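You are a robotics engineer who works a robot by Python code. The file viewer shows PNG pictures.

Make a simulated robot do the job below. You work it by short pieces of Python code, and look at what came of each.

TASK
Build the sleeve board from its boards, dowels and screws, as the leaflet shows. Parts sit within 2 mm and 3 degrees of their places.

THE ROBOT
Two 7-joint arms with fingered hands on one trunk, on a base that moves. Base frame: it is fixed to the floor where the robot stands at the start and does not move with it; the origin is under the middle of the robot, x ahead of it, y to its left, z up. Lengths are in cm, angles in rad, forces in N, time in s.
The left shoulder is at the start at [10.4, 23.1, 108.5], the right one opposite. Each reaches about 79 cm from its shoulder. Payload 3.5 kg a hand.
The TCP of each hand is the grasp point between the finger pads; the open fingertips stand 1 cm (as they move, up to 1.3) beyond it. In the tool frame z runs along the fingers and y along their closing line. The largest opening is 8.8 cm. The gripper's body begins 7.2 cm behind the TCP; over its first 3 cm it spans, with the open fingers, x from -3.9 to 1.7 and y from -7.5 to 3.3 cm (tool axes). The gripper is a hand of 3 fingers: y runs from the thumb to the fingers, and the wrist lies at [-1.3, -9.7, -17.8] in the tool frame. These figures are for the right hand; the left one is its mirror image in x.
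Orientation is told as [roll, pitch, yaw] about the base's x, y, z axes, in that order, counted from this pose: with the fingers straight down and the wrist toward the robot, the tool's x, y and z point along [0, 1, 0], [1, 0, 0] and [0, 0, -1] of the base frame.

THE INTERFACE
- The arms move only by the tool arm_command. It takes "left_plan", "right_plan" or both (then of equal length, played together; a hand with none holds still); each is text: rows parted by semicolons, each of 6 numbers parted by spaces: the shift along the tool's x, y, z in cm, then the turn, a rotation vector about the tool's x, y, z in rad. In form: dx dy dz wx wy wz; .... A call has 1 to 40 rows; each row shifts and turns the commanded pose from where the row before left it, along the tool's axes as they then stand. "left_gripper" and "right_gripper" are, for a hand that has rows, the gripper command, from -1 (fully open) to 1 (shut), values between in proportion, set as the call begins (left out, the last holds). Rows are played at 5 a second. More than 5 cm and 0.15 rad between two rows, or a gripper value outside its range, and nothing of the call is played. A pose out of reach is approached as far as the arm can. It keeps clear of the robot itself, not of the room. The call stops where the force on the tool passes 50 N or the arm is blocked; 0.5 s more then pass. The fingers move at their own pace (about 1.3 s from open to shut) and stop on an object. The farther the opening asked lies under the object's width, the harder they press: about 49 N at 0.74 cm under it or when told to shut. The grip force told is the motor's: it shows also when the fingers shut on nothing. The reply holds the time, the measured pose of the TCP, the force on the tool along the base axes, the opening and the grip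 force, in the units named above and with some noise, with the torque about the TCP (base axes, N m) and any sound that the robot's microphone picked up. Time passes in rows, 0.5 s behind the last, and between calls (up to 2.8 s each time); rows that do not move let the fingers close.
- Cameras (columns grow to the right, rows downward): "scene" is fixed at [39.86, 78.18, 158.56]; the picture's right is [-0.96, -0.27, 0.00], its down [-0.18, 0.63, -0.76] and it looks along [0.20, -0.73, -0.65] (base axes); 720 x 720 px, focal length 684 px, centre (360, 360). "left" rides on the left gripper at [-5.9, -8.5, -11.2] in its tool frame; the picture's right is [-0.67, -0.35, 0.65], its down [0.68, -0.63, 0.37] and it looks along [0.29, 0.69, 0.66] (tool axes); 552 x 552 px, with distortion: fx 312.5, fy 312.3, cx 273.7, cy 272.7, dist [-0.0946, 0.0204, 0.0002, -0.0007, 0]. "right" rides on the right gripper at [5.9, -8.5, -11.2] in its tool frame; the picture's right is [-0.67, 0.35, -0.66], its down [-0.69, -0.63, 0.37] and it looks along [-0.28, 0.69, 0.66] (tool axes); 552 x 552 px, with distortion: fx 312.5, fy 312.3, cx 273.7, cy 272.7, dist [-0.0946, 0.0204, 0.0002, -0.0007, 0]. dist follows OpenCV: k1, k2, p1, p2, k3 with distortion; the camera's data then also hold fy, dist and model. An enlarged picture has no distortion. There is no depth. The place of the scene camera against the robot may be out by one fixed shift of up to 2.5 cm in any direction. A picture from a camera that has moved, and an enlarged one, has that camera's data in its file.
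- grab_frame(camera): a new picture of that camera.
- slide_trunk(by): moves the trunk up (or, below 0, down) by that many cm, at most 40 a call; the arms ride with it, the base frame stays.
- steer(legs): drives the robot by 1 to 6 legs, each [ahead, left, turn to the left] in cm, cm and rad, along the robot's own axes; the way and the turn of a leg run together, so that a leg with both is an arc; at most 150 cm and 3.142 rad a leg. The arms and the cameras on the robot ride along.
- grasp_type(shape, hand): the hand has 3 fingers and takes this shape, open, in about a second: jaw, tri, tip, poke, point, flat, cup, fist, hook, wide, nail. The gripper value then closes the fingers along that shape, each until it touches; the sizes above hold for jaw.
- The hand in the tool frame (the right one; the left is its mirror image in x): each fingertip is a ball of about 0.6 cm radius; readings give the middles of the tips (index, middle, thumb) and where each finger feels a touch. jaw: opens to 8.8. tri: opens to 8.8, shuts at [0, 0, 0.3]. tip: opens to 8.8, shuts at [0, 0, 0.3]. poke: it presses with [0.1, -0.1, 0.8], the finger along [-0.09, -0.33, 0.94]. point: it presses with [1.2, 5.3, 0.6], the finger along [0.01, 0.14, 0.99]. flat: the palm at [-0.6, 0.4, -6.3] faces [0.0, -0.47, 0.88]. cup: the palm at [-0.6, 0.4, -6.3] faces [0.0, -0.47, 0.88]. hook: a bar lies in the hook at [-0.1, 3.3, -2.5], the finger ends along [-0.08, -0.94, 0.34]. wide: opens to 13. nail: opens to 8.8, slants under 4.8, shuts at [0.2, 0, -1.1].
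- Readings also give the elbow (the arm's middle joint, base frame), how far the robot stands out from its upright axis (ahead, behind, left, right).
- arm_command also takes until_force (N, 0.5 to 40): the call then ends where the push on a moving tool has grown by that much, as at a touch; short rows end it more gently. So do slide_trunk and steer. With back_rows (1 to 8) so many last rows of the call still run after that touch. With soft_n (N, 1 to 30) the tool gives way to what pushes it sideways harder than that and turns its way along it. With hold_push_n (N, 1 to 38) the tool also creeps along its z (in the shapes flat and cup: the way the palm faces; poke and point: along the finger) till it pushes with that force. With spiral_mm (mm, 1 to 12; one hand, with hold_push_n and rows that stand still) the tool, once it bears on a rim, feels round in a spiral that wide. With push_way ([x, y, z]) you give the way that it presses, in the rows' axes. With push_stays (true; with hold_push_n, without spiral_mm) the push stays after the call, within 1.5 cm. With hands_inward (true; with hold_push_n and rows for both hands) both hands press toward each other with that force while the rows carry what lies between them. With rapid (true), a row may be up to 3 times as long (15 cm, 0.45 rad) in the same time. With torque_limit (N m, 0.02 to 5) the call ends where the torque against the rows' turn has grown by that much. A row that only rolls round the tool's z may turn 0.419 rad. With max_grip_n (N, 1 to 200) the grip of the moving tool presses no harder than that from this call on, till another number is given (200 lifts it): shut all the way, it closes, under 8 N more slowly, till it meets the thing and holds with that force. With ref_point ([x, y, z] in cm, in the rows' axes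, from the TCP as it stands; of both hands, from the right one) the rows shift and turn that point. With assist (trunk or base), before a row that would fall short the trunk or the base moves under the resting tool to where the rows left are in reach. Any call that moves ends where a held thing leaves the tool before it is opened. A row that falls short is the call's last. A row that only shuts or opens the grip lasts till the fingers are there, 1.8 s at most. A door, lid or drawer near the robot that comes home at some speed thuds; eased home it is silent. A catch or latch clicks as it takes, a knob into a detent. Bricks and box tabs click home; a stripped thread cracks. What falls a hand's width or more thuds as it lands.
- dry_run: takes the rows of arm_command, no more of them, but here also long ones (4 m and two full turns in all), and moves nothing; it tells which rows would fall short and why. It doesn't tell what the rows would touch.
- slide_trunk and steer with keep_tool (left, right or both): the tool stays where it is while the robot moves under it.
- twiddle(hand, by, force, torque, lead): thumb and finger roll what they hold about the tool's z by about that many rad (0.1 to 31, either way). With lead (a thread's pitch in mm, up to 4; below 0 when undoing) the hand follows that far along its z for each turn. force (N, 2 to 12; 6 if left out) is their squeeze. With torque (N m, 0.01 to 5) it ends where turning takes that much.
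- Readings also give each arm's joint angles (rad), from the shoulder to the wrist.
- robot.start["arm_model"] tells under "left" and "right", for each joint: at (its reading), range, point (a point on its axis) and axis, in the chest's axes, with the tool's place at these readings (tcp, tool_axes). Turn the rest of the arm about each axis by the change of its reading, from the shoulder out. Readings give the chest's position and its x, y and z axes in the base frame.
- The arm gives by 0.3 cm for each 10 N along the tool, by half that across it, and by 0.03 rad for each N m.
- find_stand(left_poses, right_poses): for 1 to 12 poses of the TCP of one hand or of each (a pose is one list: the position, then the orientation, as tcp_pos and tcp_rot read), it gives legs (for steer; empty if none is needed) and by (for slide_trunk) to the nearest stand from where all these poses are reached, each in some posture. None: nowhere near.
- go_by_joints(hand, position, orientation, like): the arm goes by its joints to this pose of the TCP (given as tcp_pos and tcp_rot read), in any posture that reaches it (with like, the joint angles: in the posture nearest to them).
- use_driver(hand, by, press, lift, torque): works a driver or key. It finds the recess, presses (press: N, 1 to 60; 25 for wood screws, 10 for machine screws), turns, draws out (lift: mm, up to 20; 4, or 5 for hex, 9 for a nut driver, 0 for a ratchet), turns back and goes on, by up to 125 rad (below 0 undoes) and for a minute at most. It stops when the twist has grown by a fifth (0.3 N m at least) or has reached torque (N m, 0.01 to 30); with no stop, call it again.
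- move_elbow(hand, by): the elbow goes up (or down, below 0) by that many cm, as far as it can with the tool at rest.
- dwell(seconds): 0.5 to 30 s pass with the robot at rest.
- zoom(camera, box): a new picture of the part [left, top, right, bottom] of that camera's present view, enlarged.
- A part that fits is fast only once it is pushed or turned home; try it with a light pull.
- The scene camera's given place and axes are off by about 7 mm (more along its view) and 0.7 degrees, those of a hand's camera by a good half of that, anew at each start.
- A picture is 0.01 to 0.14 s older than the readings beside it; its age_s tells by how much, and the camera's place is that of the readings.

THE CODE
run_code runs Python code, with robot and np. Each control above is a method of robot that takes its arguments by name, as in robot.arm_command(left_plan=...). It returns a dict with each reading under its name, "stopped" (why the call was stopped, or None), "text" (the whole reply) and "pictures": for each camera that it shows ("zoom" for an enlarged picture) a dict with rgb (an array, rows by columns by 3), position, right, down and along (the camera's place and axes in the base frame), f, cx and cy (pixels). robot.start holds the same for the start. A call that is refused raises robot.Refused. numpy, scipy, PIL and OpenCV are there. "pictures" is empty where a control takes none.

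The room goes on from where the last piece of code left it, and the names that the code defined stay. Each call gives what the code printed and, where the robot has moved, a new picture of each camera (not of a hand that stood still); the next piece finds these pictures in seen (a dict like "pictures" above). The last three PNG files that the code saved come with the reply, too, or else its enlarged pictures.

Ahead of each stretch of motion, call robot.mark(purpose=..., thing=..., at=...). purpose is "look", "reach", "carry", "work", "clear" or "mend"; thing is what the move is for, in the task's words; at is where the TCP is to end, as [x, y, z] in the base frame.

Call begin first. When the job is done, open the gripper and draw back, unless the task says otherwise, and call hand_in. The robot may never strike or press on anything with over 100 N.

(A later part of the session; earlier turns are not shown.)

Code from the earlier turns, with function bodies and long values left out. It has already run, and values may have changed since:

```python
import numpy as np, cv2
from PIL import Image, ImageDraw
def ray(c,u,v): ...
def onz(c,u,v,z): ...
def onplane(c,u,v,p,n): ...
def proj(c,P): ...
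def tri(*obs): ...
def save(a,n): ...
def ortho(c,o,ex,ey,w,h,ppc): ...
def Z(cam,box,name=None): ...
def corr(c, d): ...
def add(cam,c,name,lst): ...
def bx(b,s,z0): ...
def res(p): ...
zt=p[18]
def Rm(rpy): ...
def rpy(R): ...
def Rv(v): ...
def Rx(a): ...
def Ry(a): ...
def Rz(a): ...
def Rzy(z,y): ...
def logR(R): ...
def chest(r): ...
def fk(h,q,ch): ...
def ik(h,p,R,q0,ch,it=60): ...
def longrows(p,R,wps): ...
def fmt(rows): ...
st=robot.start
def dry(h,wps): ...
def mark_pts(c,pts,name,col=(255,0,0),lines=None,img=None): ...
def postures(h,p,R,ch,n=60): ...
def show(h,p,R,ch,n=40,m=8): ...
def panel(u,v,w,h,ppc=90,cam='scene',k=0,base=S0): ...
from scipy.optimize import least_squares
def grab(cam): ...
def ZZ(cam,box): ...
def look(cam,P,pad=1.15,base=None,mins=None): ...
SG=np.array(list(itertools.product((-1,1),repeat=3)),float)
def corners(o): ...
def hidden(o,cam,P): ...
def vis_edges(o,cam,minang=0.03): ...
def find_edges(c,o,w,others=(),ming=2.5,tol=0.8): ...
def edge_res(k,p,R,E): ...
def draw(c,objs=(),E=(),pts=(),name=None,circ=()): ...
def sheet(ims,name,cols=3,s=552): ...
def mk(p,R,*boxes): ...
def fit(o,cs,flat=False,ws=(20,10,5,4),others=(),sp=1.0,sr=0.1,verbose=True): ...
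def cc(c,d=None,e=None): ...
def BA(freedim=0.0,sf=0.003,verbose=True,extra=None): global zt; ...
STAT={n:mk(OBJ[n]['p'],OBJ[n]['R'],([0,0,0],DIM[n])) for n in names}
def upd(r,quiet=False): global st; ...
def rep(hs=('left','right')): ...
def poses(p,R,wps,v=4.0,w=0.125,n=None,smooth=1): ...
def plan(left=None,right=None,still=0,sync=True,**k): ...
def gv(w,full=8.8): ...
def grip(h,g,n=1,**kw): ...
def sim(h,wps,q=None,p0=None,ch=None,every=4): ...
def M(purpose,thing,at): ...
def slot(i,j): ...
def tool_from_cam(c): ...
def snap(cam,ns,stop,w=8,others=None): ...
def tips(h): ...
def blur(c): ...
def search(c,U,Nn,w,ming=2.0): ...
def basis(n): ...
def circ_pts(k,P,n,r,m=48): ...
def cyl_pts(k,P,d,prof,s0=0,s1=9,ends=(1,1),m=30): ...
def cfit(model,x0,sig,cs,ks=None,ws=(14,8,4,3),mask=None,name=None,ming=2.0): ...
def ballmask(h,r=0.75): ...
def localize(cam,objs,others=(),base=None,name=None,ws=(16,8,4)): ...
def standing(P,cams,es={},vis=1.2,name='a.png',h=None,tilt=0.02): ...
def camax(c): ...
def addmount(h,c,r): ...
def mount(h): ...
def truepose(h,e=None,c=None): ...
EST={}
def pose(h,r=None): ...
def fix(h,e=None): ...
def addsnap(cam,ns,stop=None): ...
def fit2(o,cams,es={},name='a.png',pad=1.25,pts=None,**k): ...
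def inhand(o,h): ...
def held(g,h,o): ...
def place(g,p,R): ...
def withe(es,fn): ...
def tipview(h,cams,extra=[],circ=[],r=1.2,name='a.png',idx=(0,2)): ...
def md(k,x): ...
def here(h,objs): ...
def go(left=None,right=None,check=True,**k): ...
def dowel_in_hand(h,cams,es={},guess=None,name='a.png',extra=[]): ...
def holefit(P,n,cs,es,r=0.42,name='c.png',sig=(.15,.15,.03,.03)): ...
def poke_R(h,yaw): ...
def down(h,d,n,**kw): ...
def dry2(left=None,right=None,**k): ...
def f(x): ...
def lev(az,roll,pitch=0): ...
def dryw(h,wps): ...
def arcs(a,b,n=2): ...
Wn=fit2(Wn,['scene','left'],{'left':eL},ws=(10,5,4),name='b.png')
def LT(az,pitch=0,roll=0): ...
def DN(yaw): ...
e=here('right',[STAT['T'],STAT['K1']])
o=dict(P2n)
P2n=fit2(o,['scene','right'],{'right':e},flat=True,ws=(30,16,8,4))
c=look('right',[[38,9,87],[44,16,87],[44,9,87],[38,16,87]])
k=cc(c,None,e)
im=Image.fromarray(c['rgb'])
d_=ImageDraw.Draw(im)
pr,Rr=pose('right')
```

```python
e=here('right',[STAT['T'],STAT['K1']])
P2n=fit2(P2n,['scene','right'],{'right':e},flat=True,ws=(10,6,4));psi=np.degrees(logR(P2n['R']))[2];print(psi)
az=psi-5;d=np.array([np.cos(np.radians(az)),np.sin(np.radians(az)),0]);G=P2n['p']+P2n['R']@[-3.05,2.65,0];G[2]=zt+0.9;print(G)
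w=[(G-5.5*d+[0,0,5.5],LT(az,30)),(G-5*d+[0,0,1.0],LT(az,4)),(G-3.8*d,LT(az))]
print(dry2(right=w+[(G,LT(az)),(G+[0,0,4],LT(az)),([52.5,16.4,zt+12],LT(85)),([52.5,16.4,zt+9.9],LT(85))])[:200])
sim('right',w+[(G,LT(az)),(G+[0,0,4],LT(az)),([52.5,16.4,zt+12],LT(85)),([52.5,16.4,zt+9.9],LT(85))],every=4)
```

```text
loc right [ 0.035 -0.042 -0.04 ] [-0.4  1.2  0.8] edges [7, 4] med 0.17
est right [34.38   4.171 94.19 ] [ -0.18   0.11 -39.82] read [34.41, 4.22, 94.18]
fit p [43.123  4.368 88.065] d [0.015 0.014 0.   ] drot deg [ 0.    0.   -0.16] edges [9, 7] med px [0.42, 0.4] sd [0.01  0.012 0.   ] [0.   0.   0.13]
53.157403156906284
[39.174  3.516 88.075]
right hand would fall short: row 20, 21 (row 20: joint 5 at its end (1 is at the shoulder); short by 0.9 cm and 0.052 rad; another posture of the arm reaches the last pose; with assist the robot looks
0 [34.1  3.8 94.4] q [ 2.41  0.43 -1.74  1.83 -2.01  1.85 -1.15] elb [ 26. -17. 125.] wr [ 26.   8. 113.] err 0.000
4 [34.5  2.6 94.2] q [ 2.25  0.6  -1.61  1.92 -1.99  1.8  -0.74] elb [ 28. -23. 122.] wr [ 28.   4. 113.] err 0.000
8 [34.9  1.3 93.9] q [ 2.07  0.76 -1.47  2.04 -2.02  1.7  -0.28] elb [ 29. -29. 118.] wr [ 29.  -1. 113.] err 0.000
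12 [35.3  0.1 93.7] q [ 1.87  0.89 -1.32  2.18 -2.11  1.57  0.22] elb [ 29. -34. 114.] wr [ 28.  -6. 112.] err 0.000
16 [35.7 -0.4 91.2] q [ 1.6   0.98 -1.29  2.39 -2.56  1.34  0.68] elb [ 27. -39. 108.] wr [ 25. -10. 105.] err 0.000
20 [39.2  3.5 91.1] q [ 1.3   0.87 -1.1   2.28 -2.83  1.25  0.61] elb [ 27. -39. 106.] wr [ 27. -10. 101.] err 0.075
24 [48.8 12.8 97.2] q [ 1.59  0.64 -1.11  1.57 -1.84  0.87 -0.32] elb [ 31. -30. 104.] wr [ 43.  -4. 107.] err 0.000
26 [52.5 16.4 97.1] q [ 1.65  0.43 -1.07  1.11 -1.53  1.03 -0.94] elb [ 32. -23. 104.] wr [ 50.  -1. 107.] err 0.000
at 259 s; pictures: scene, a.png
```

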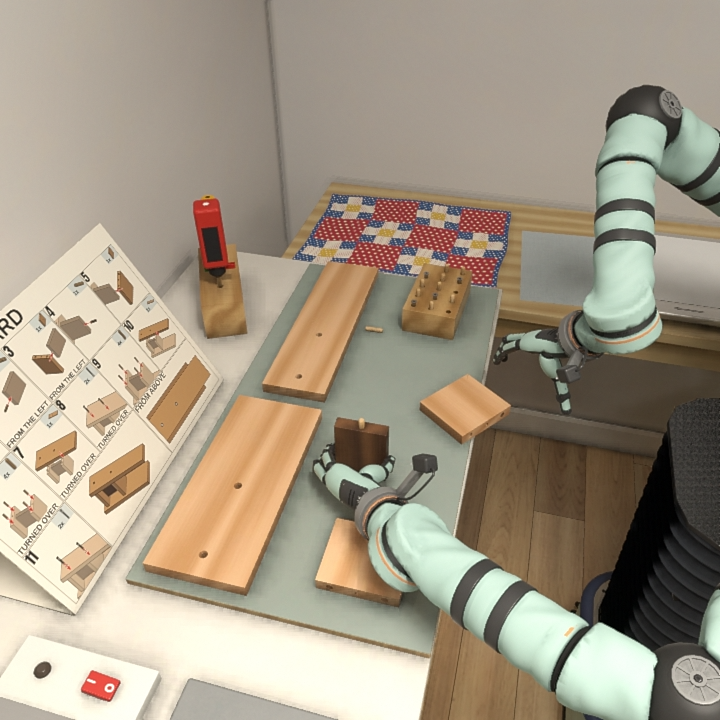

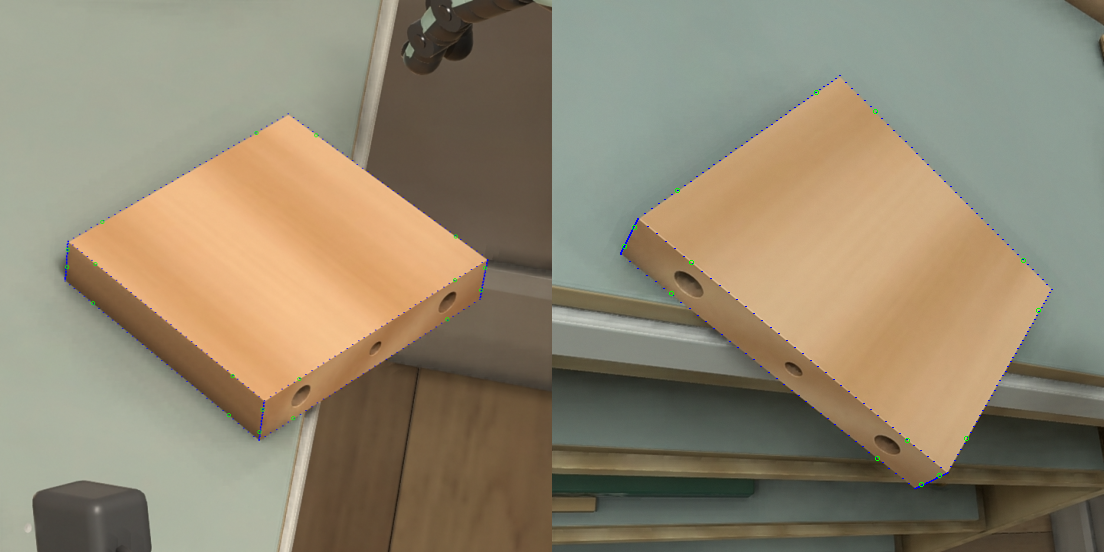

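```python
ch=chest(st)
for az in (53,58,63,68):
    d=np.array([np.cos(np.radians(az)),np.sin(np.radians(az)),0])
    w=[(G-5.5*d+[0,0,5.5],LT(az,30)),(G-5*d+[0,0,1.0],LT(az,4)),(G-3.8*d,LT(az))]
    print(az,dry2(right=w+[(G,LT(az)),(G+[0,0,4],LT(az)),([52.5,16.4,zt+12],LT(az+37)),([52.5,16.4,zt+9.9],LT(az+37))])[:150])
for az in (48,63):
    print('az',az);show('right',G,LT(az),ch,n=80,m=12)
print('place');show('right',[52.3,16.4,zt+9.9],LT(85),ch,n=80,m=12)
```

```text
53 every row is in reach
right fingertips at the last pose, as now bent (base frame): [[53.0, 15.9, 90.7], [51.5, 16.0, 90.6], [52.5, 15.7, 103.4]]
58 every row is in reach
right fingertips at the last pose, as now bent (base frame): [[53.1, 15.9, 90.7], [51.6, 15.8, 90.6], [52.6, 15.7, 103.4]]
63 every row is in reach
right fingertips at the last pose, as now bent (base frame): [[53.1, 15.9, 90.7], [51.6, 15.8, 90.6], [52.7, 15.7, 103.4]]
68 every row is in reach
right fingertips at the last pose, as now bent (base frame): [[53.2, 16.0, 90.7], [51.7, 15.7, 90.6], [52.7, 15.8, 103.4]]
az 48
right [39.174  3.516 88.075] n 26 wrist [26.328 -8.859 97.764]
    [ 0.51 -0.04 -0.39  2.22  0.87 -1.87 -2.69] elbow [  9. -20.  77.] marg 0.29
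    [ 0.41 -0.3  -0.28  2.21  0.79 -1.96 -2.93] elbow [  6. -13.  78.] marg 0.07
    [ 0.63  0.23 -0.53  2.23  0.92 -1.73 -2.46] elbow [ 14. -27.  79.] marg 0.29
    [ 0.84  0.53 -0.76  2.24  0.92 -1.52 -2.19] elbow [ 20. -34.  85.] marg 0.27
    [ 1.75  0.86 -1.72  2.26  0.58 -1.   -1.32] elbow [ 29. -35. 109.] marg 0.25
    [ 2.44  0.46 -2.45  2.24  0.06 -0.93 -0.19] elbow [ 27. -19. 125.] marg 0.12
    [ 2.51  0.35 -2.53  2.23 -0.   -0.97  0.01] elbow [ 25. -16. 126.] marg 0.03
    [ 0.5  -0.04 -0.39  2.22  2.82  1.87 -0.75] elbow [  9. -20.  77.] marg 0.04
    [ 0.41 -0.31 -0.27  2.21  2.64  1.96 -1.08] elbow [  6. -13.  78.] marg 0.09
    [ 0.39 -0.36 -0.25  2.21  2.61  1.97 -1.13] elbow [  5. -12.  79.] marg 0.05
    [ 0.39 -0.37 -0.25  2.21  2.61  1.97 -1.15] elbow [  5. -12.  79.] marg 0.03
    [ 2.32  0.59 -2.32  2.24  2.83  0.9   2.2 ] elbow [ 28. -24. 122.] marg 0.03
    [ 2.32  0.59 -2.33  2.24  2.83  0.9   2.21] elbow [ 28. -24. 122.] marg 0.04
az 63
right [39.174  3.516 88.075] n 35 wrist [ 29.969 -11.763  97.764]
    [ 0.55 -0.06 -0.22  2.14  1.22 -2.   -2.92] elbow [ 11. -20.  78.] marg 0.08
    [ 0.53 -0.17 -0.16  2.14  1.2  -2.08 -2.97] elbow [ 10. -17.  78.] marg 0.03
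    [ 1.11  0.85 -1.    2.17  1.08 -1.   -2.41] elbow [ 24. -40.  95.] marg 0.34
    [ 1.71  0.97 -1.69  2.18  0.62 -0.58 -1.81] elbow [ 28. -38. 109.] marg 0.33
    [ 2.12  0.83 -2.16  2.17 -0.06 -0.51 -0.92] elbow [ 29. -32. 118.] marg 0.34
    [ 2.36  0.61 -2.46  2.16 -0.44 -0.66 -0.23] elbow [ 28. -24. 123.] marg 0.11
    [ 0.5  -0.37 -0.05  2.14  2.71  2.21 -1.51] elbow [  8. -12.  79.] marg 0.04
    [ 0.5  -0.37 -0.05  2.14  2.71  2.22 -1.52] elbow [  8. -12.  79.] marg 0.03
    [ 0.71  0.4  -0.5   2.15 -2.83  1.56 -0.49] elbow [ 17. -32.  82.] marg 0.03
    [ 0.72  0.42 -0.51  2.16 -2.82  1.54 -0.47] elbow [ 17. -32.  82.] marg 0.04
    [ 0.75  0.48 -0.56  2.16 -2.78  1.48 -0.39] elbow [ 18. -33.  83.] marg 0.08
    [ 0.83  0.6  -0.67  2.16 -2.7   1.34 -0.22] elbow [ 20. -36.  86.] marg 0.16
    [ 1.32  0.94 -1.25  2.18 -2.6   0.81  0.47] elbow [ 26. -40. 100.] marg 0.26
    [ 1.61  0.97 -1.58  2.18 -2.74  0.63  0.88] elbow [ 28. -39. 107.] marg 0.12
    [ 2.11  0.84 -2.16  2.17  2.83  0.5   1.95] elbow [ 29. -32. 118.] marg 0.03
    [ 2.12  0.83 -2.17  2.17  2.81  0.51  1.98] elbow [ 29. -32. 118.] marg 0.05
    [ 2.14  0.82 -2.19  2.17  2.78  0.51  2.02] elbow [ 29. -31. 119.] marg 0.08
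    [ 2.37  0.6  -2.47  2.16  2.34  0.68  2.59] elbow [ 28. -24. 124.] marg 0.09
place
right [52.3, 16.4, np.float64(97.07530121376408)] n 36 wrist [ 49.491  -1.215 106.763]
    [ 1.4  -0.31  0.38  1.11  1.17 -2.04  2.86] elbow [24. -8. 95.] marg 0.09
    [ 1.77  0.48 -1.31  1.12  2.38 -0.88  2.64] elbow [ 32. -24. 108.] marg 0.36
    [ 1.81  0.49 -1.39  1.13  2.46 -0.83  2.59] elbow [ 32. -24. 109.] marg 0.4
    [ 2.15  0.44 -2.04  1.12 -2.82 -0.67  1.95] elbow [ 30. -20. 117.] marg 0.05
    [ 2.29  0.33 -2.35  1.12 -2.25 -0.76  1.67] elbow [ 29. -17. 120.] marg 0.22
    [ 2.36  0.25 -2.53  1.11 -1.95 -0.86  1.58] elbow [ 28. -14. 120.] marg 0.03
    [ 1.42 -0.36  0.49  1.11  2.83  2.07 -1.72] elbow [24. -7. 95.] marg 0.03
    [ 1.44  0.22 -0.56  1.11 -2.17  1.42 -1.03] elbow [ 30. -20.  98.] marg 0.62
    [ 1.51  0.32 -0.75  1.12 -1.93  1.27 -0.97] elbow [ 31. -22. 100.] marg 0.72
    [ 1.65  0.43 -1.07  1.12 -1.54  1.03 -0.92] elbow [ 32. -24. 104.] marg 0.83
    [ 1.84  0.5  -1.44  1.13 -1.03  0.8  -1.01] elbow [ 32. -24. 110.] marg 0.9
    [ 1.99  0.49 -1.74  1.13 -0.56  0.69 -1.22] elbow [ 31. -22. 113.] marg 0.83
at 259 s; pictures: scene
```

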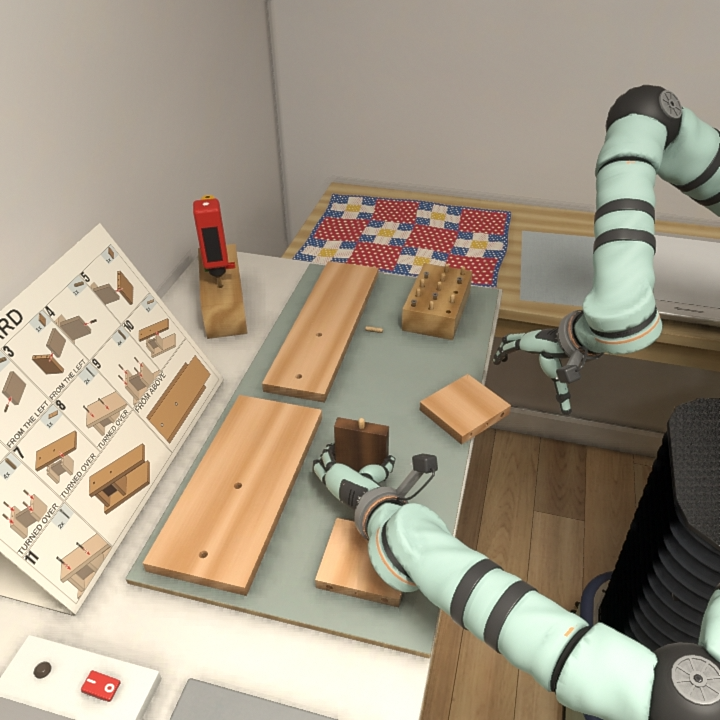

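```python
az=60;d=np.array([np.cos(np.radians(az)),np.sin(np.radians(az)),0])
M('reach','post',G)
r=upd(robot.grasp_type(shape='jaw',hand='right'),True)
w=[(G-5.5*d+[0,0,5.5],LT(az,30)),(G-5*d+[0,0,1.0],LT(az,4)),(G-3.6*d,LT(az))]
r=go(right=w,rg=gv(4.2),until_force=None) if False else go(right=w,rg=gv(4.2))
e=here('right',[STAT['T'],STAT['B']])
print(tips('right'))
P2n=fit2(P2n,['scene','right'],{'right':e},flat=True,ws=(10,6,4))
```

```text
rows 20
t 265.0 stopped: None
  right [37.4, 0.34, 87.89] [-98.2  89.8 142. ] F [-0.3, 1.0, -0.3] M [0.01, 0.02, 0.02] w 4.19 gf 0.1 elb [23.45, -42.83, 99.71] q [ 1.23  1.03 -1.2   2.32 -2.71  0.89  0.52]
  | left_touch: [[-0.6, 3.47, 0.31], [0.95, 3.46, 0.46], [0.01, -3.54, 0.18]]
  | right joints allow a turn about the tool's z of: [4.363, 0.0]
loc right [-0.076 -0.025 -0.035] [ 1.6 -3.2 15.8] edges [0, 2] med 0.39
est right [37.565  0.27  87.985] [-71.36  89.36 168.07] read [37.4, 0.34, 87.89]
[[38.111  0.226 85.319]
 [36.965  1.02  85.303]
 [37.747  0.499 90.764]]
fit p [43.123  4.38  88.065] d [-0.001  0.012  0.   ] drot deg [ 0.    0.   -0.03] edges [9, 3] med px [0.38, 1.54] sd [0.012 0.015 0.   ] [0.   0.   0.15]
at 265 s; pictures: scene, right, a.png
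```

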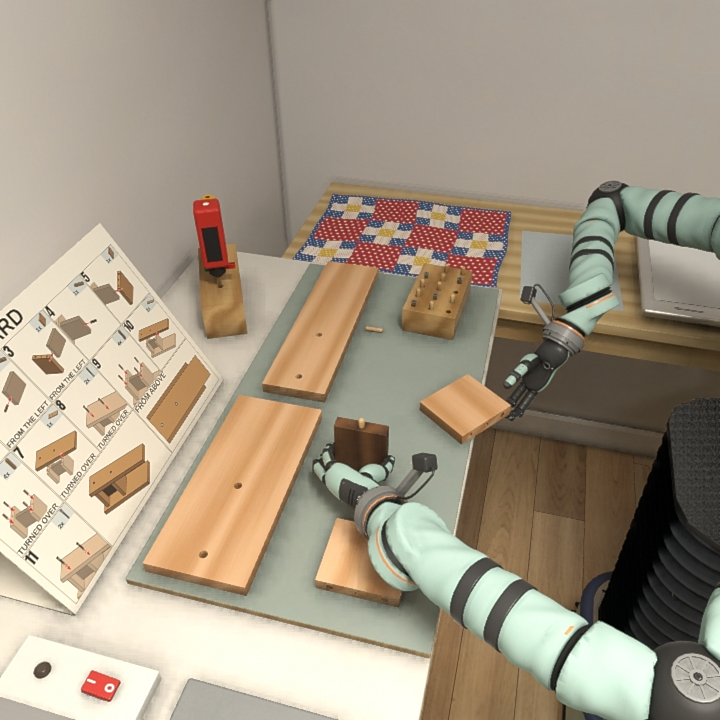

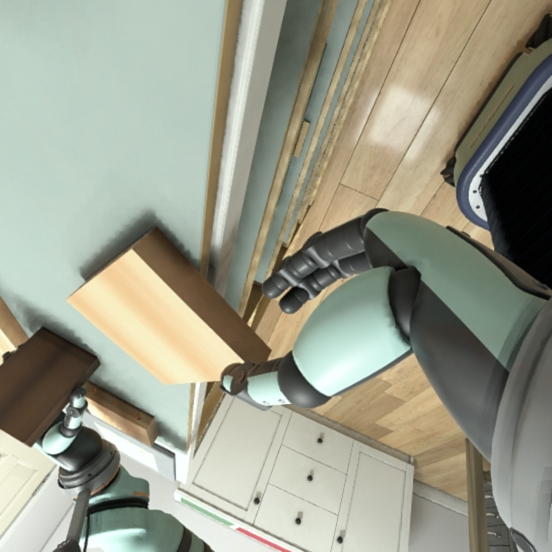

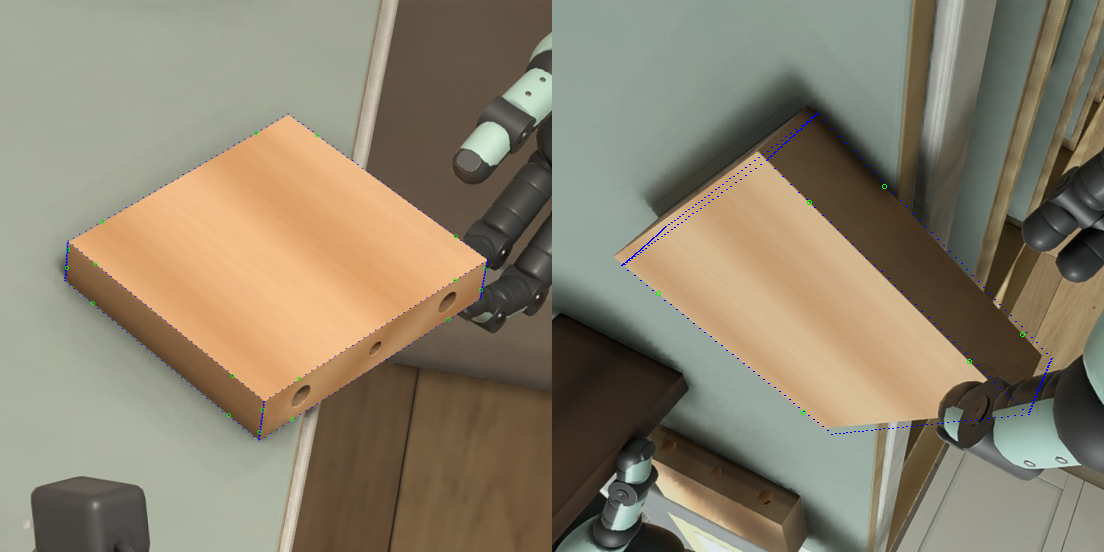

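```python
EST.pop('right',None)
e=here('right',[P2n,STAT['P1']])
pr,Rr=pose('right');print(np.degrees(logR(Rr@LT(60).T)))
r=go(right=[(G+[0,0,0.03],LT(60),1.5)],until_force=6)
r=grip('right',-0.0+1.0,n=4,max_grip_n=14);print(st['right_touch'])
```

```text
loc right [ 0.067  0.051 -0.087] [ 1.1 -0.   0.7] edges [5, 8] med 0.29
est right [37.313  0.238 87.998] [-65.61  89.87 174.55] read [37.4, 0.34, 87.89]
[0.013 0.13  0.155]
rows 5
t 267.2 stopped: None
  right [39.15, 3.7, 88.2] [-98.4  89.8 141.9] F [0.8, 0.4, 0.1] M [-0.01, 0.02, 0.0] w 4.19 gf 0.0 elb [25.6, -39.79, 98.98] q [ 1.29  0.9  -1.2   2.22 -2.7   0.93  0.5 ]
  | left_touch: [[-0.69, 3.43, 0.26], [1.04, 3.49, 0.37], [0.0, -3.41, 0.24]]
  | right joints allow a turn about the tool's z of: [4.189, 0.0]
t 269.4 stopped: None
  right [39.15, 3.69, 88.18] [-80.1  89.7 160. ] F [-0.6, -0.1, 0.5] M [-0.01, 0.03, 0.0] w 1.29 gf 14.2 elb [25.6, -39.79, 98.98] q [ 1.29  0.9  -1.2   2.22 -2.7   0.93  0.5 ]
  | left_touch: [[-0.49, 3.46, 0.25], [0.89, 3.52, 0.38], [-0.01, -3.5, 0.23]]
  | right_touch: [[0.5, 0.86, 0.36], [-0.96, 0.79, 0.36], [0.06, -1.01, 0.24]]
  | right joints allow a turn about the tool's z of: [4.189, 0.0]
  tips [[0.5, 1.16, 0.25], [-0.91, 1.18, 0.21], [-0.01, -1.36, 0.2]]
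[[0.5, 0.86, 0.36], [-0.96, 0.79, 0.36], [0.06, -1.01, 0.24]]
at 269 s; pictures: scene, right, 808_zoom.png, 809_zoom.png
```

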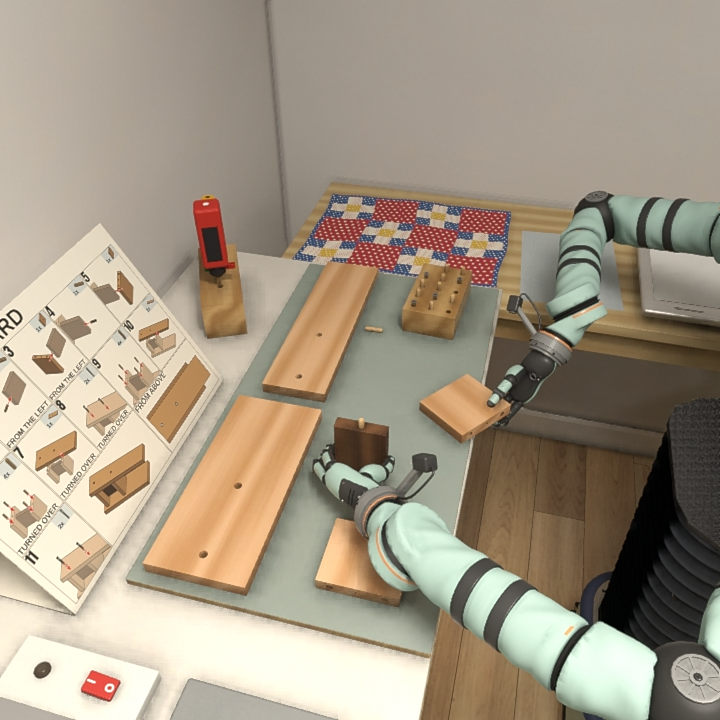

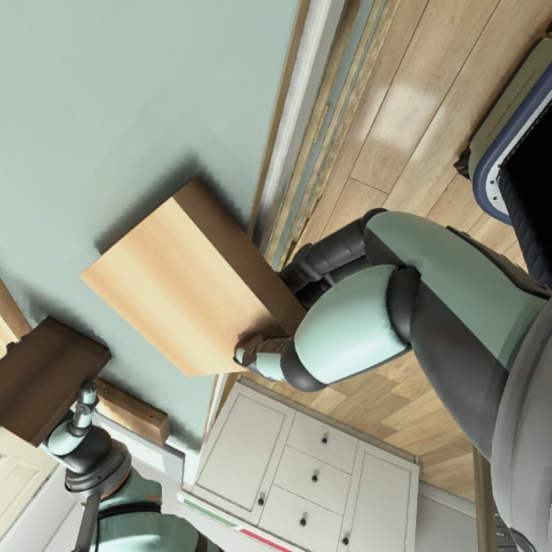

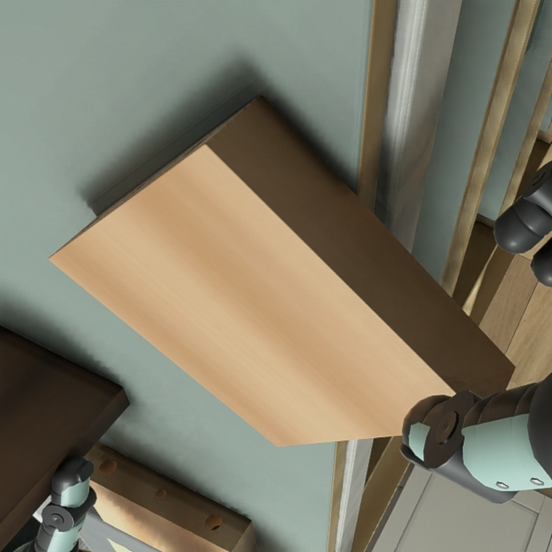

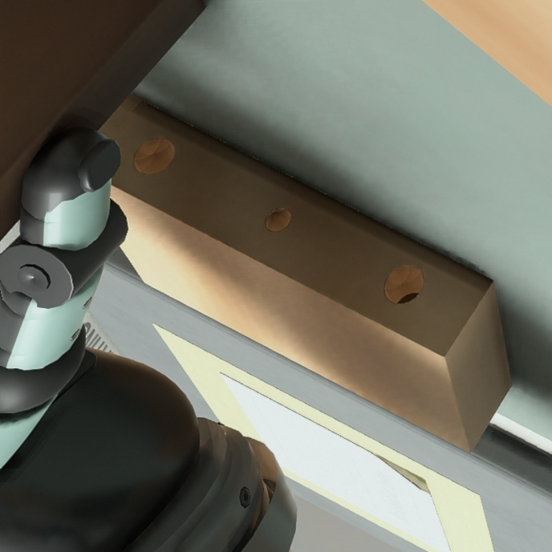

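```python
gP=inhand(P2n,'right')
M('carry','post onto the web dowel',[52.3,16.4,zt+9.9])
pr,Rr=pose('right')
r=go(right=[(pr+[0.3,0.5,2.5],Rr,1.0)]);print(st['right_fingertips'])
fix('right')
o=held(gP,'right',P2n)
P2n=fit2(o,['scene','right'],ws=(30,16,8,4),sr=0.2)
```

```text
rows 5
t 270.7 stopped: None
  right [39.6, 4.12, 90.72] [168.8  89.7  49. ] F [-0.9, 0.7, -0.9] M [-0.03, 0.06, 0.02] w 1.29 gf 14.1 elb [26.4, -39.4, 100.87] q [ 1.36  0.91 -1.19  2.22 -2.65  0.96  0.52]
  | left_touch: [[-0.5, 3.52, 0.29], [1.01, 3.47, 0.35], [0.04, -3.52, 0.21]]
  | right_touch: [[0.57, 0.79, 0.29], [-0.99, 0.83, 0.22], [0.08, -0.98, 0.21]]
  | right joints allow a turn about the tool's z of: [4.189, -0.175]
[[0.49, 1.15, 0.29], [-0.91, 1.18, 0.21], [0.1, -1.39, 0.25]]
est right [39.552  4.12  90.651] [174.7   89.79  54.88] read [39.6, 4.12, 90.72]
fit p [43.51   4.778 90.483] d [-0.015 -0.036 -0.08 ] drot deg [ 1.26  2.29 -0.34] edges [9, 6] med px [0.42, 0.14] sd [0.01  0.012 0.01 ] [0.15 0.16 0.12]
at 271 s; pictures: scene, right, a.png
```

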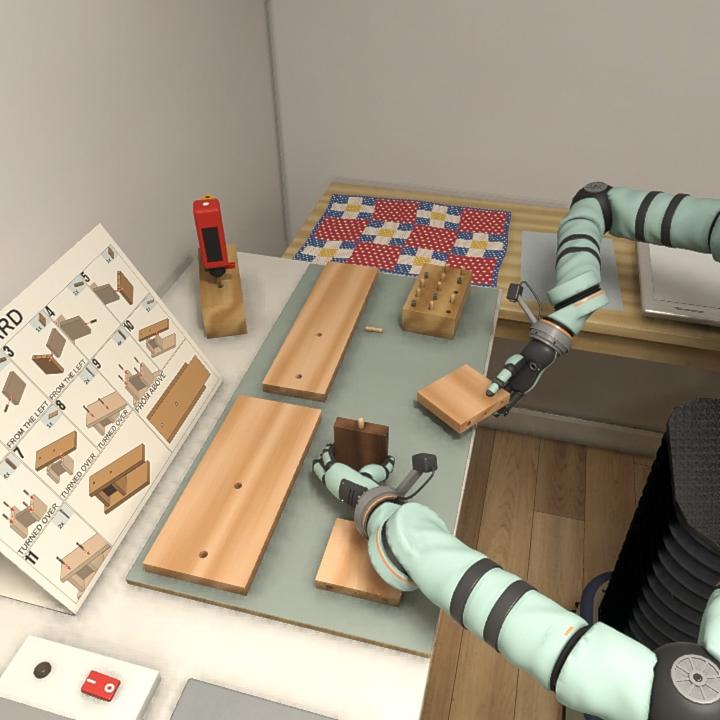

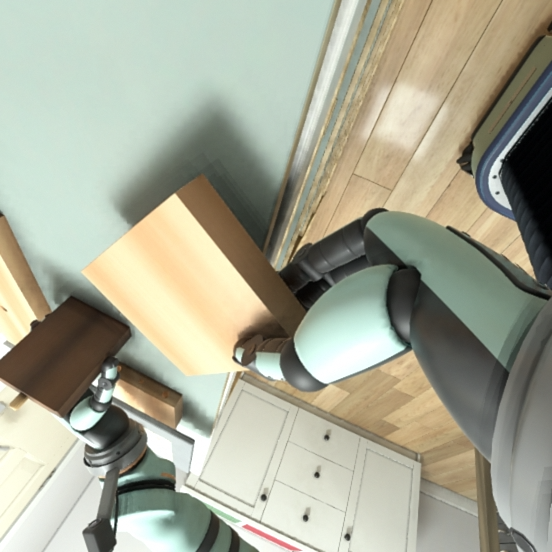

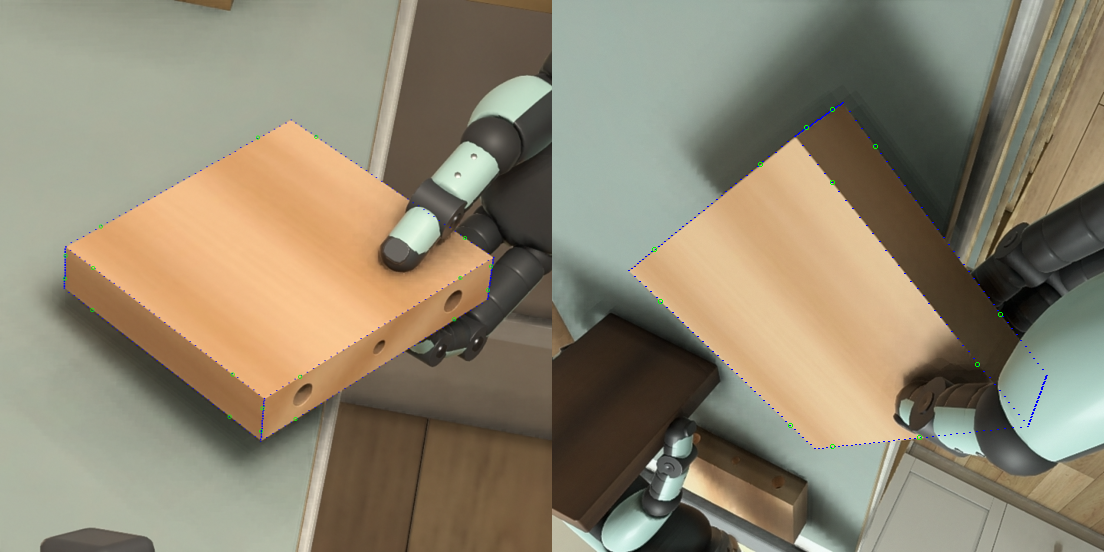

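```python
gP=inhand(P2n,'right')
eL=here('left',[STAT['B'],STAT['T']])
Wn=fit2(Wn,['scene','left','right'],{'left':eL},ws=(12,6,4),others=[P2n]);print(Wn['R'])
gW=inhand(Wn,'left')
cl=grab('left');kl=cc(cl);print(kl['position'])
for P_ in ([50,10,101],[51,12,103],[52,13,102]):
    print(P_,proj(kl,np.array(P_,float)))
```

```text
loc left [-1.004 -0.008  0.003] [-1.8 14.8 -0.7] edges [2, 6] med 0.53
est left [55.291 20.755 90.533] [-65.57   0.52   0.7 ] read [54.95, 20.06, 90.94]
fit p [54.993 19.524 91.673] d [0.041 0.083 0.005] drot deg [ 0.47 -0.02 -0.89] edges [8, 3, 7] med px [0.28, 0.73, 0.43] sd [0.01  0.023 0.011] [0.32 0.15 0.35]
[[-1.     0.003 -0.005]
 [-0.005  0.001  1.   ]
 [ 0.003  1.    -0.   ]]
[ 45.732  27.941 101.015]
[50, 10, 101] [633.611 229.337]
[51, 12, 103] [639.355 159.927]
[52, 13, 102] [578.795 167.917]
at 271 s; pictures: a.png
```

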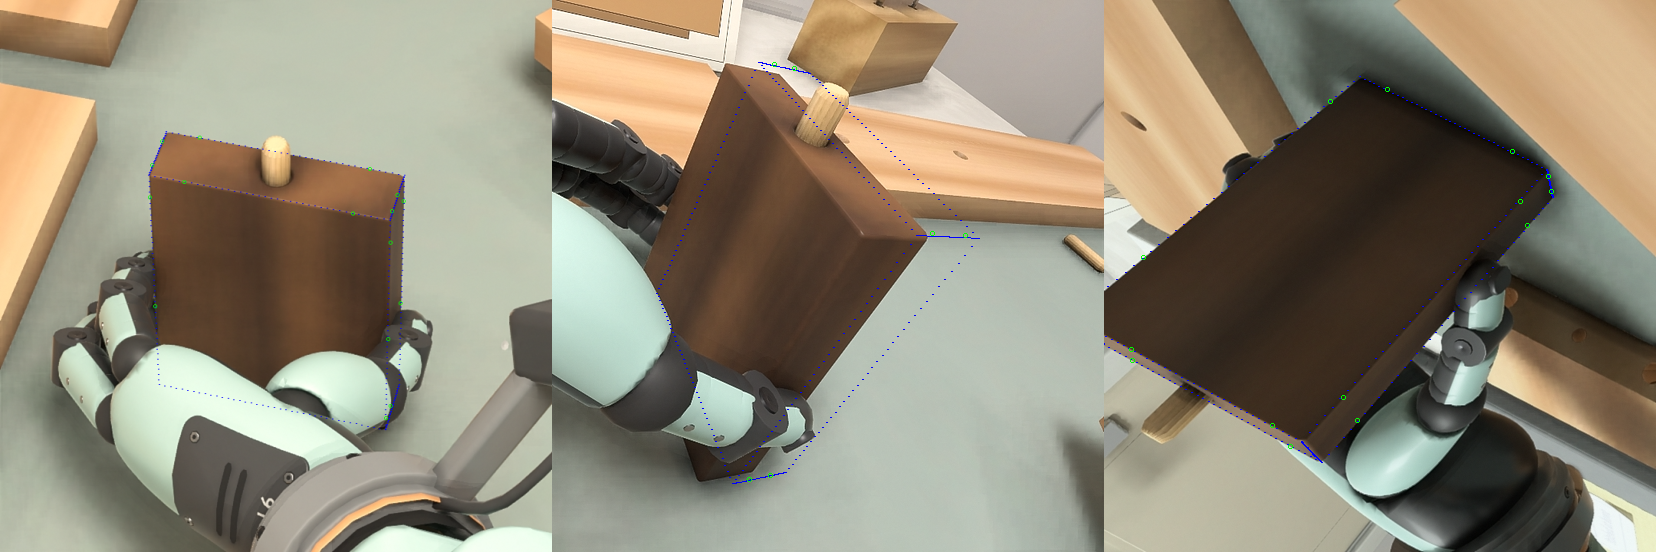

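```python
EST.pop('left',None);fix('left')
Wn=fit2(Wn,['scene','left','right'],ws=(12,6,4),others=[P2n],name='b.png');print(Wn['R'])
via=place(gP,[54.5,13.5,103],Rx(18)@Rz(86))
mid=place(gP,[47,7,97],Rx(5)@Rz(66))
print(proj(cc(grab('left')),np.array([54.5,13.5,102.1])))
r=go(right=[mid,via]);fix('right')
o=held(gP,'right',P2n)
P2n=fit2(o,['scene','left','right'],ws=(20,10,5,4),sr=0.1)
```

```text
est left [55.003 20.06  90.872] [-65.06   0.42   1.35] read [54.95, 20.06, 90.94]
fit p [54.996 19.532 91.665] d [ 0.003  0.008 -0.008] drot deg [ 0.08 -0.1   0.16] edges [8, 6, 7] med px [0.4, 2.76, 0.36] sd [0.01  0.021 0.01 ] [0.28 0.14 0.35]
[[-1.     0.001 -0.008]
 [-0.008 -0.001  1.   ]
 [ 0.001  1.     0.001]]
[518.643 138.076]
rows 8
t 272.7 stopped: None
  right [51.54, 11.02, 102.41] [170.5  71.7  83.1] F [-0.1, -0.6, -1.3] M [-0.03, 0.03, -0.02] w 1.28 gf 13.6 elb [30.67, -30.01, 102.12] q [ 1.52  0.59 -0.94  1.26 -1.18  0.99 -1.3 ]
  | left_touch: [[-0.51, 3.51, 0.26], [1.01, 3.53, 0.38], [0.05, -3.52, 0.24]]
  | right_touch: [[0.7, 0.85, 0.33], [-0.89, 0.8, 0.25], [0.14, -1.0, 0.21]]
  | right joints allow a turn about the tool's z of: [0.873, -2.967]
est right [ 51.504  10.933 102.293] [170.38  71.75  83.15] read [51.54, 11.02, 102.41]
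fit p [ 54.523  13.396 103.018] d [ 0.05  -0.126 -0.052] drot deg [-0.72  0.11 -0.51] edges [9, 4, 6] med px [0.37, 0.4, 1.03] sd [0.011 0.014 0.007] [0.09 0.14 0.14]
at 273 s; pictures: scene, right, b.png, a.png
```

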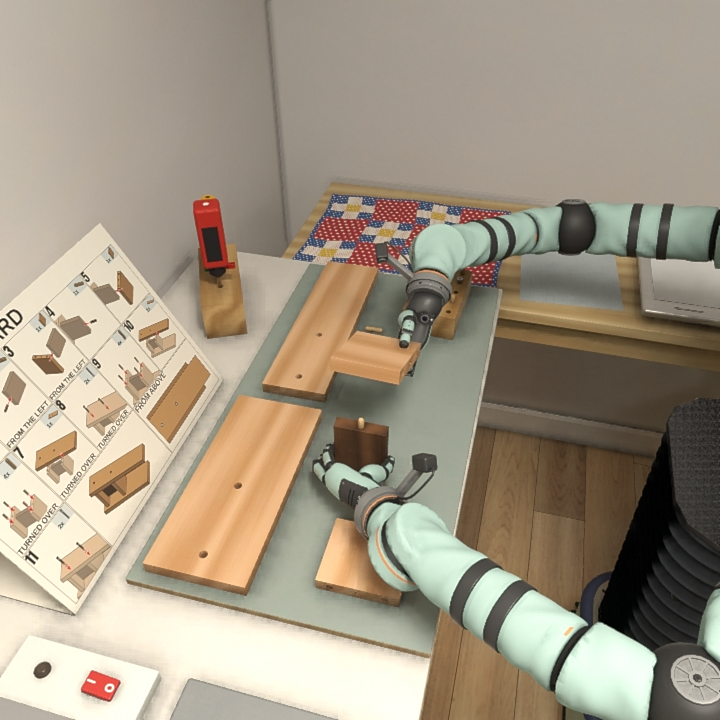

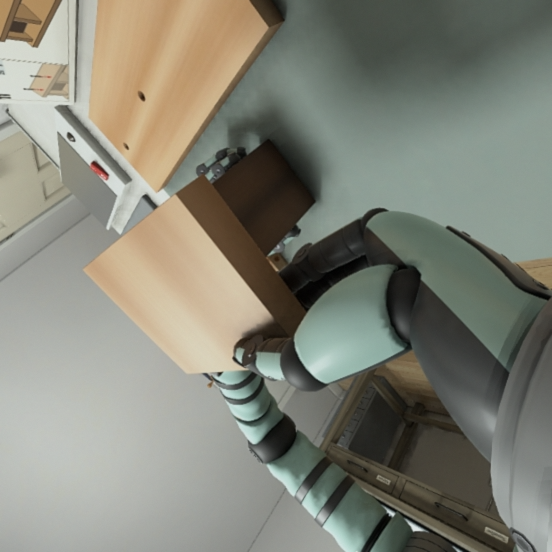

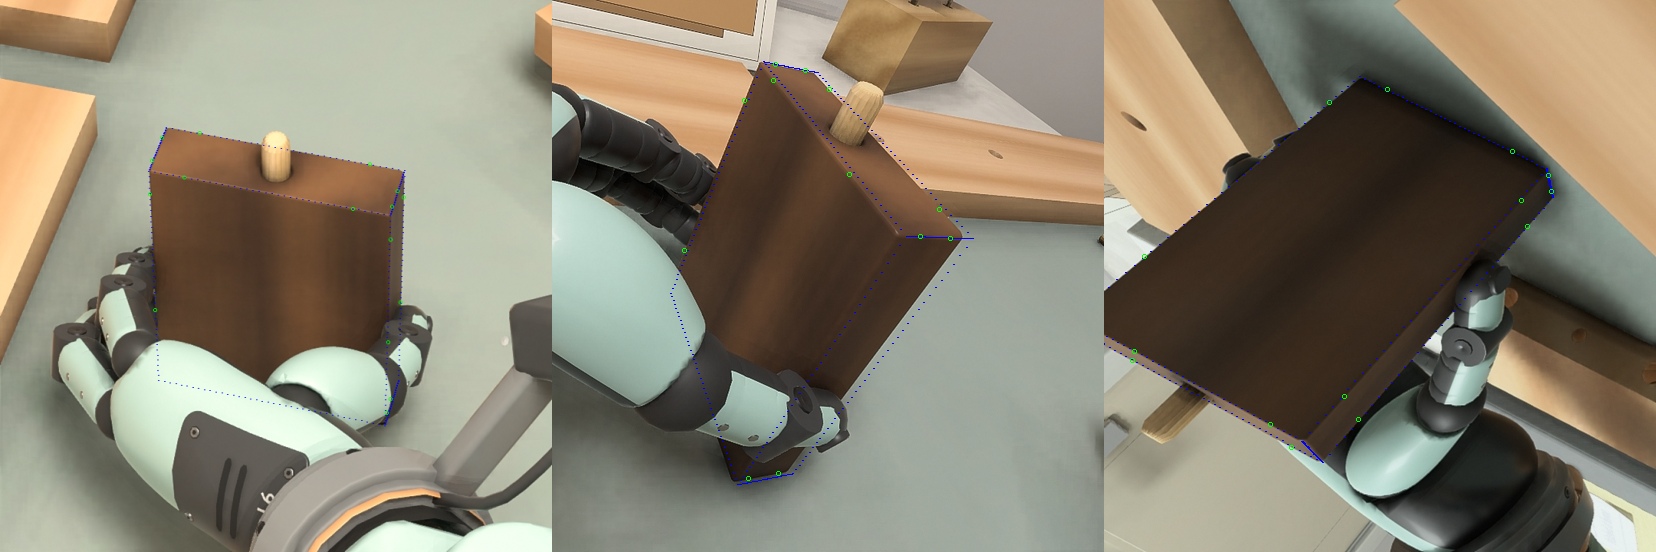

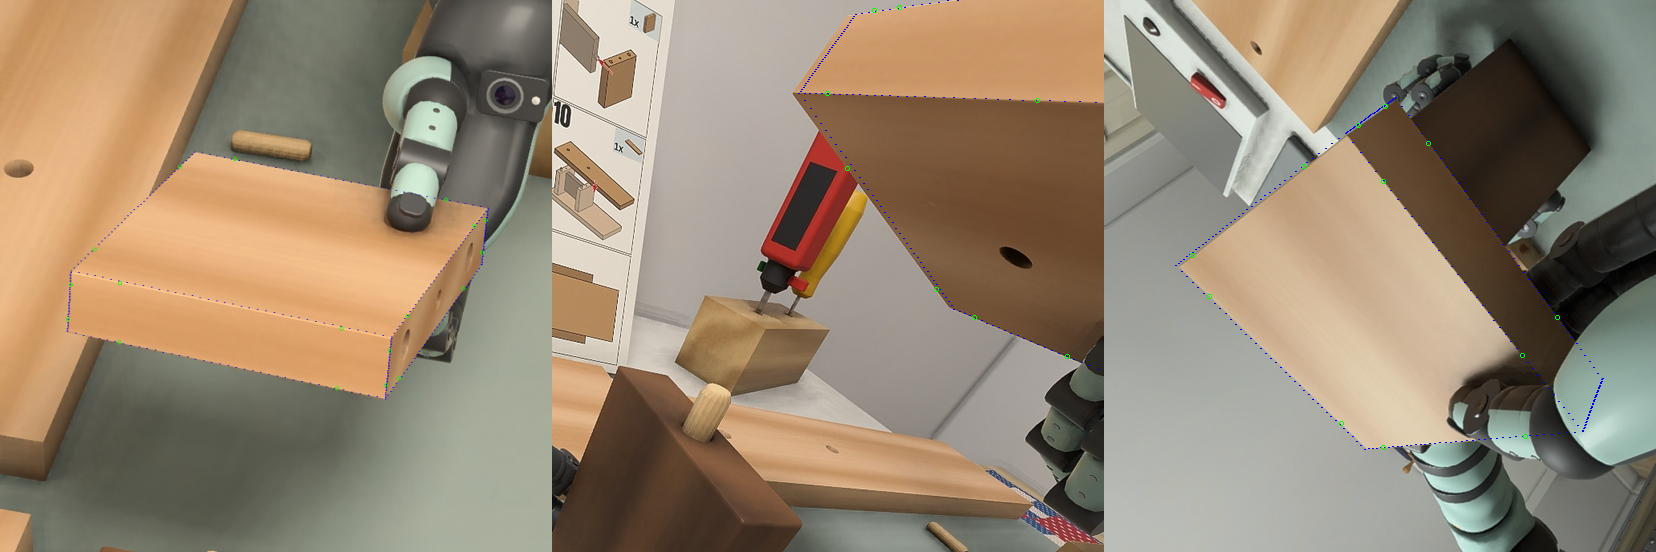

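```python
src='''
def joint(objs,free,views,ws=(12,6,4),name='a.png',e0=None,se=(0.12,0.004),sp=1.0,sr=0.1,others=(),pad=1.2,cs=None,show=None,flat=()):
    """objs: dict name->obj; free: names; views: list of (cam,name)"""
    objs={n:dict(o) for n,o in objs.items()};cams=sorted({c for c,n in views if c!='scene'})
    if cs is None:
        bases={c:grab(c) for c in {c for c,n in views}}
        cs=[look(c,corners(objs[n]),pad,base=bases[c]) for c,n in views]
    P0={n:(objs[n]['p'].copy(),objs[n]['R'].copy()) for n in free};nf=len(free)
    x=np.zeros(6*nf+6*len(cams))
    if e0:
        for i,c in enumerate(cams): x[6*nf+6*i:6*nf+6*i+6]=e0.get(c,np.zeros(6))
    def un(x):
        O={n:(o['p'],o['R']) for n,o in objs.items()}
        for i,n in enumerate(free):
            y=x[6*i:6*i+6]*(np.array([1,1,0,0,0,1.]) if n in flat else 1);O[n]=(P0[n][0]+y[:3],Rv(y[3:])@P0[n][1])
        return O,{c:x[6*nf+6*i:6*nf+6*i+6] for i,c in enumerate(cams)}
    sig=np.r_[np.tile([sp]*3+[sr]*3,nf),np.tile([se[0]]*3+[se[1]]*3,len(cams))]
    for w in ws:
        O,es=un(x)
        for n in objs: objs[n]['p'],objs[n]['R']=O[n]
        Es=withe(es,lambda:[find_edges(c,objs[n],w,[o for m,o in objs.items() if m!=n]+list(others)) for c,(cam,n) in zip(cs,views)])
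        def f(x,parts=False):
            O,es=un(x);r=[edge_res(cc(c,None,es.get(cam)),*O[n],E)/0.6 for c,(cam,n),E in zip(cs,views,Es)]
            if parts: return r
            r=np.concatenate(r);s=max(1.5,w/2.5);r=np.sign(r)*np.sqrt(s*s*np.log1p(r*r/s/s));return np.concatenate([r,x/sig])
        s=least_squares(f,x,x_scale='jac');x=s.x
    O,es=un(x);sd=np.sqrt(np.diag(np.linalg.inv(s.jac.T@s.jac)))
    for n in objs: objs[n]['p'],objs[n]['R']=O[n]
    for i,n in enumerate(free): print(n,O[n][0],'d',x[6*i:6*i+3],'drot',np.degrees(x[6*i+3:6*i+6]).round(2),'sd',sd[6*i:6*i+3].round(3),np.degrees(sd[6*i+3:6*i+6]).round(2))
    for c in cams: print(' e',c,es[c][:3],(es[c][3:]*1000).round(1))
    print(' ',[(cam[0]+':'+n,len(E),round(float(np.median(np.abs(r)))*.6,2) if len(r) else None) for (cam,n),E,r in zip(views,Es,f(x,True))])
    ims=withe(es,lambda:[draw(c,[objs[n]],E) for c,(cam,n),E in zip(cs,views,Es) if (n in free if show is None else n in show)])
    if name and ims: sheet(ims,name,3,s=552 if len(ims)<=3 else 480)
    return objs,es
'''
open('lib8.py','w').write(src);exec(src)
O_,es=joint({'W':Wn,'P':P2n,'B':STAT['B'],'T':STAT['T'],'D':STAT['D']},['W','P'],[('scene','W'),('left','W'),('right','W'),('scene','P'),('left','P'),('right','P'),('left','T'),('left','D'),('right','B')])
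Wn,P2n=O_['W'],O_['P']
Hc=P2n['p']-0.9*P2n['R'][:,2]
cs=[look('left',[Hc+s*1.0 for s in SG])]
h_=holefit(Hc,P2n['R'][:,2],cs,es,sig=(.3,.3,.3,.05),name='c.png')
k=cc(cs[0],None,es['left']);q=proj(k,h_);h2=onplane(k,q[0],q[1],Hc,P2n['R'][:,2]);print('hole in post frame',P2n['R'].T@(h2-P2n['p']))
top=Wn['p']+Wn['R'][:,1]*(4.47+1.1);x=standing(top,['scene','left'],es,vis=1.0,name='b.png');print(Wn['R'].T@(x[:3]-Wn['p']));print(Wn['R'])
```

```text
W [55.024 19.494 91.635] d [ 0.028 -0.038 -0.03 ] drot [-0.23 -0.2  -0.2 ] sd [0.006 0.012 0.016] [0.18 0.08 0.15]
P [ 54.523  13.43  103.037] d [0.    0.034 0.019] drot [-0.24  0.05  0.07] sd [0.006 0.016 0.014] [0.06 0.07 0.06]
 e left [ 0.109  0.031 -0.06 ] [-0.6  1.2  0.5]
 e right [-0.071 -0.014 -0.013] [-1.  -0.3  0.8]
  [('s:W', 8, 0.37), ('l:W', 7, 0.36), ('r:W', 3, 0.34), ('s:P', 9, 0.44), ('l:P', 5, 0.34), ('r:P', 6, 0.28), ('l:T', 4, 0.2), ('l:D', 9, 0.09), ('r:B', 8, 0.15)]
hole [ 54.523  13.694 102.168   0.418] [(39, 48)]
hole in post frame [-0.022 -0.02  -0.9  ]
dowel top [55.029 19.512 97.236 -0.034  0.058] [(51, 74), (34, 74)]
[-0.017  5.601 -0.   ]
[[-1.    -0.002 -0.004]
 [-0.004  0.003  1.   ]
 [-0.002  1.    -0.003]]
at 273 s; pictures: a.png, c.png, b.png
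```

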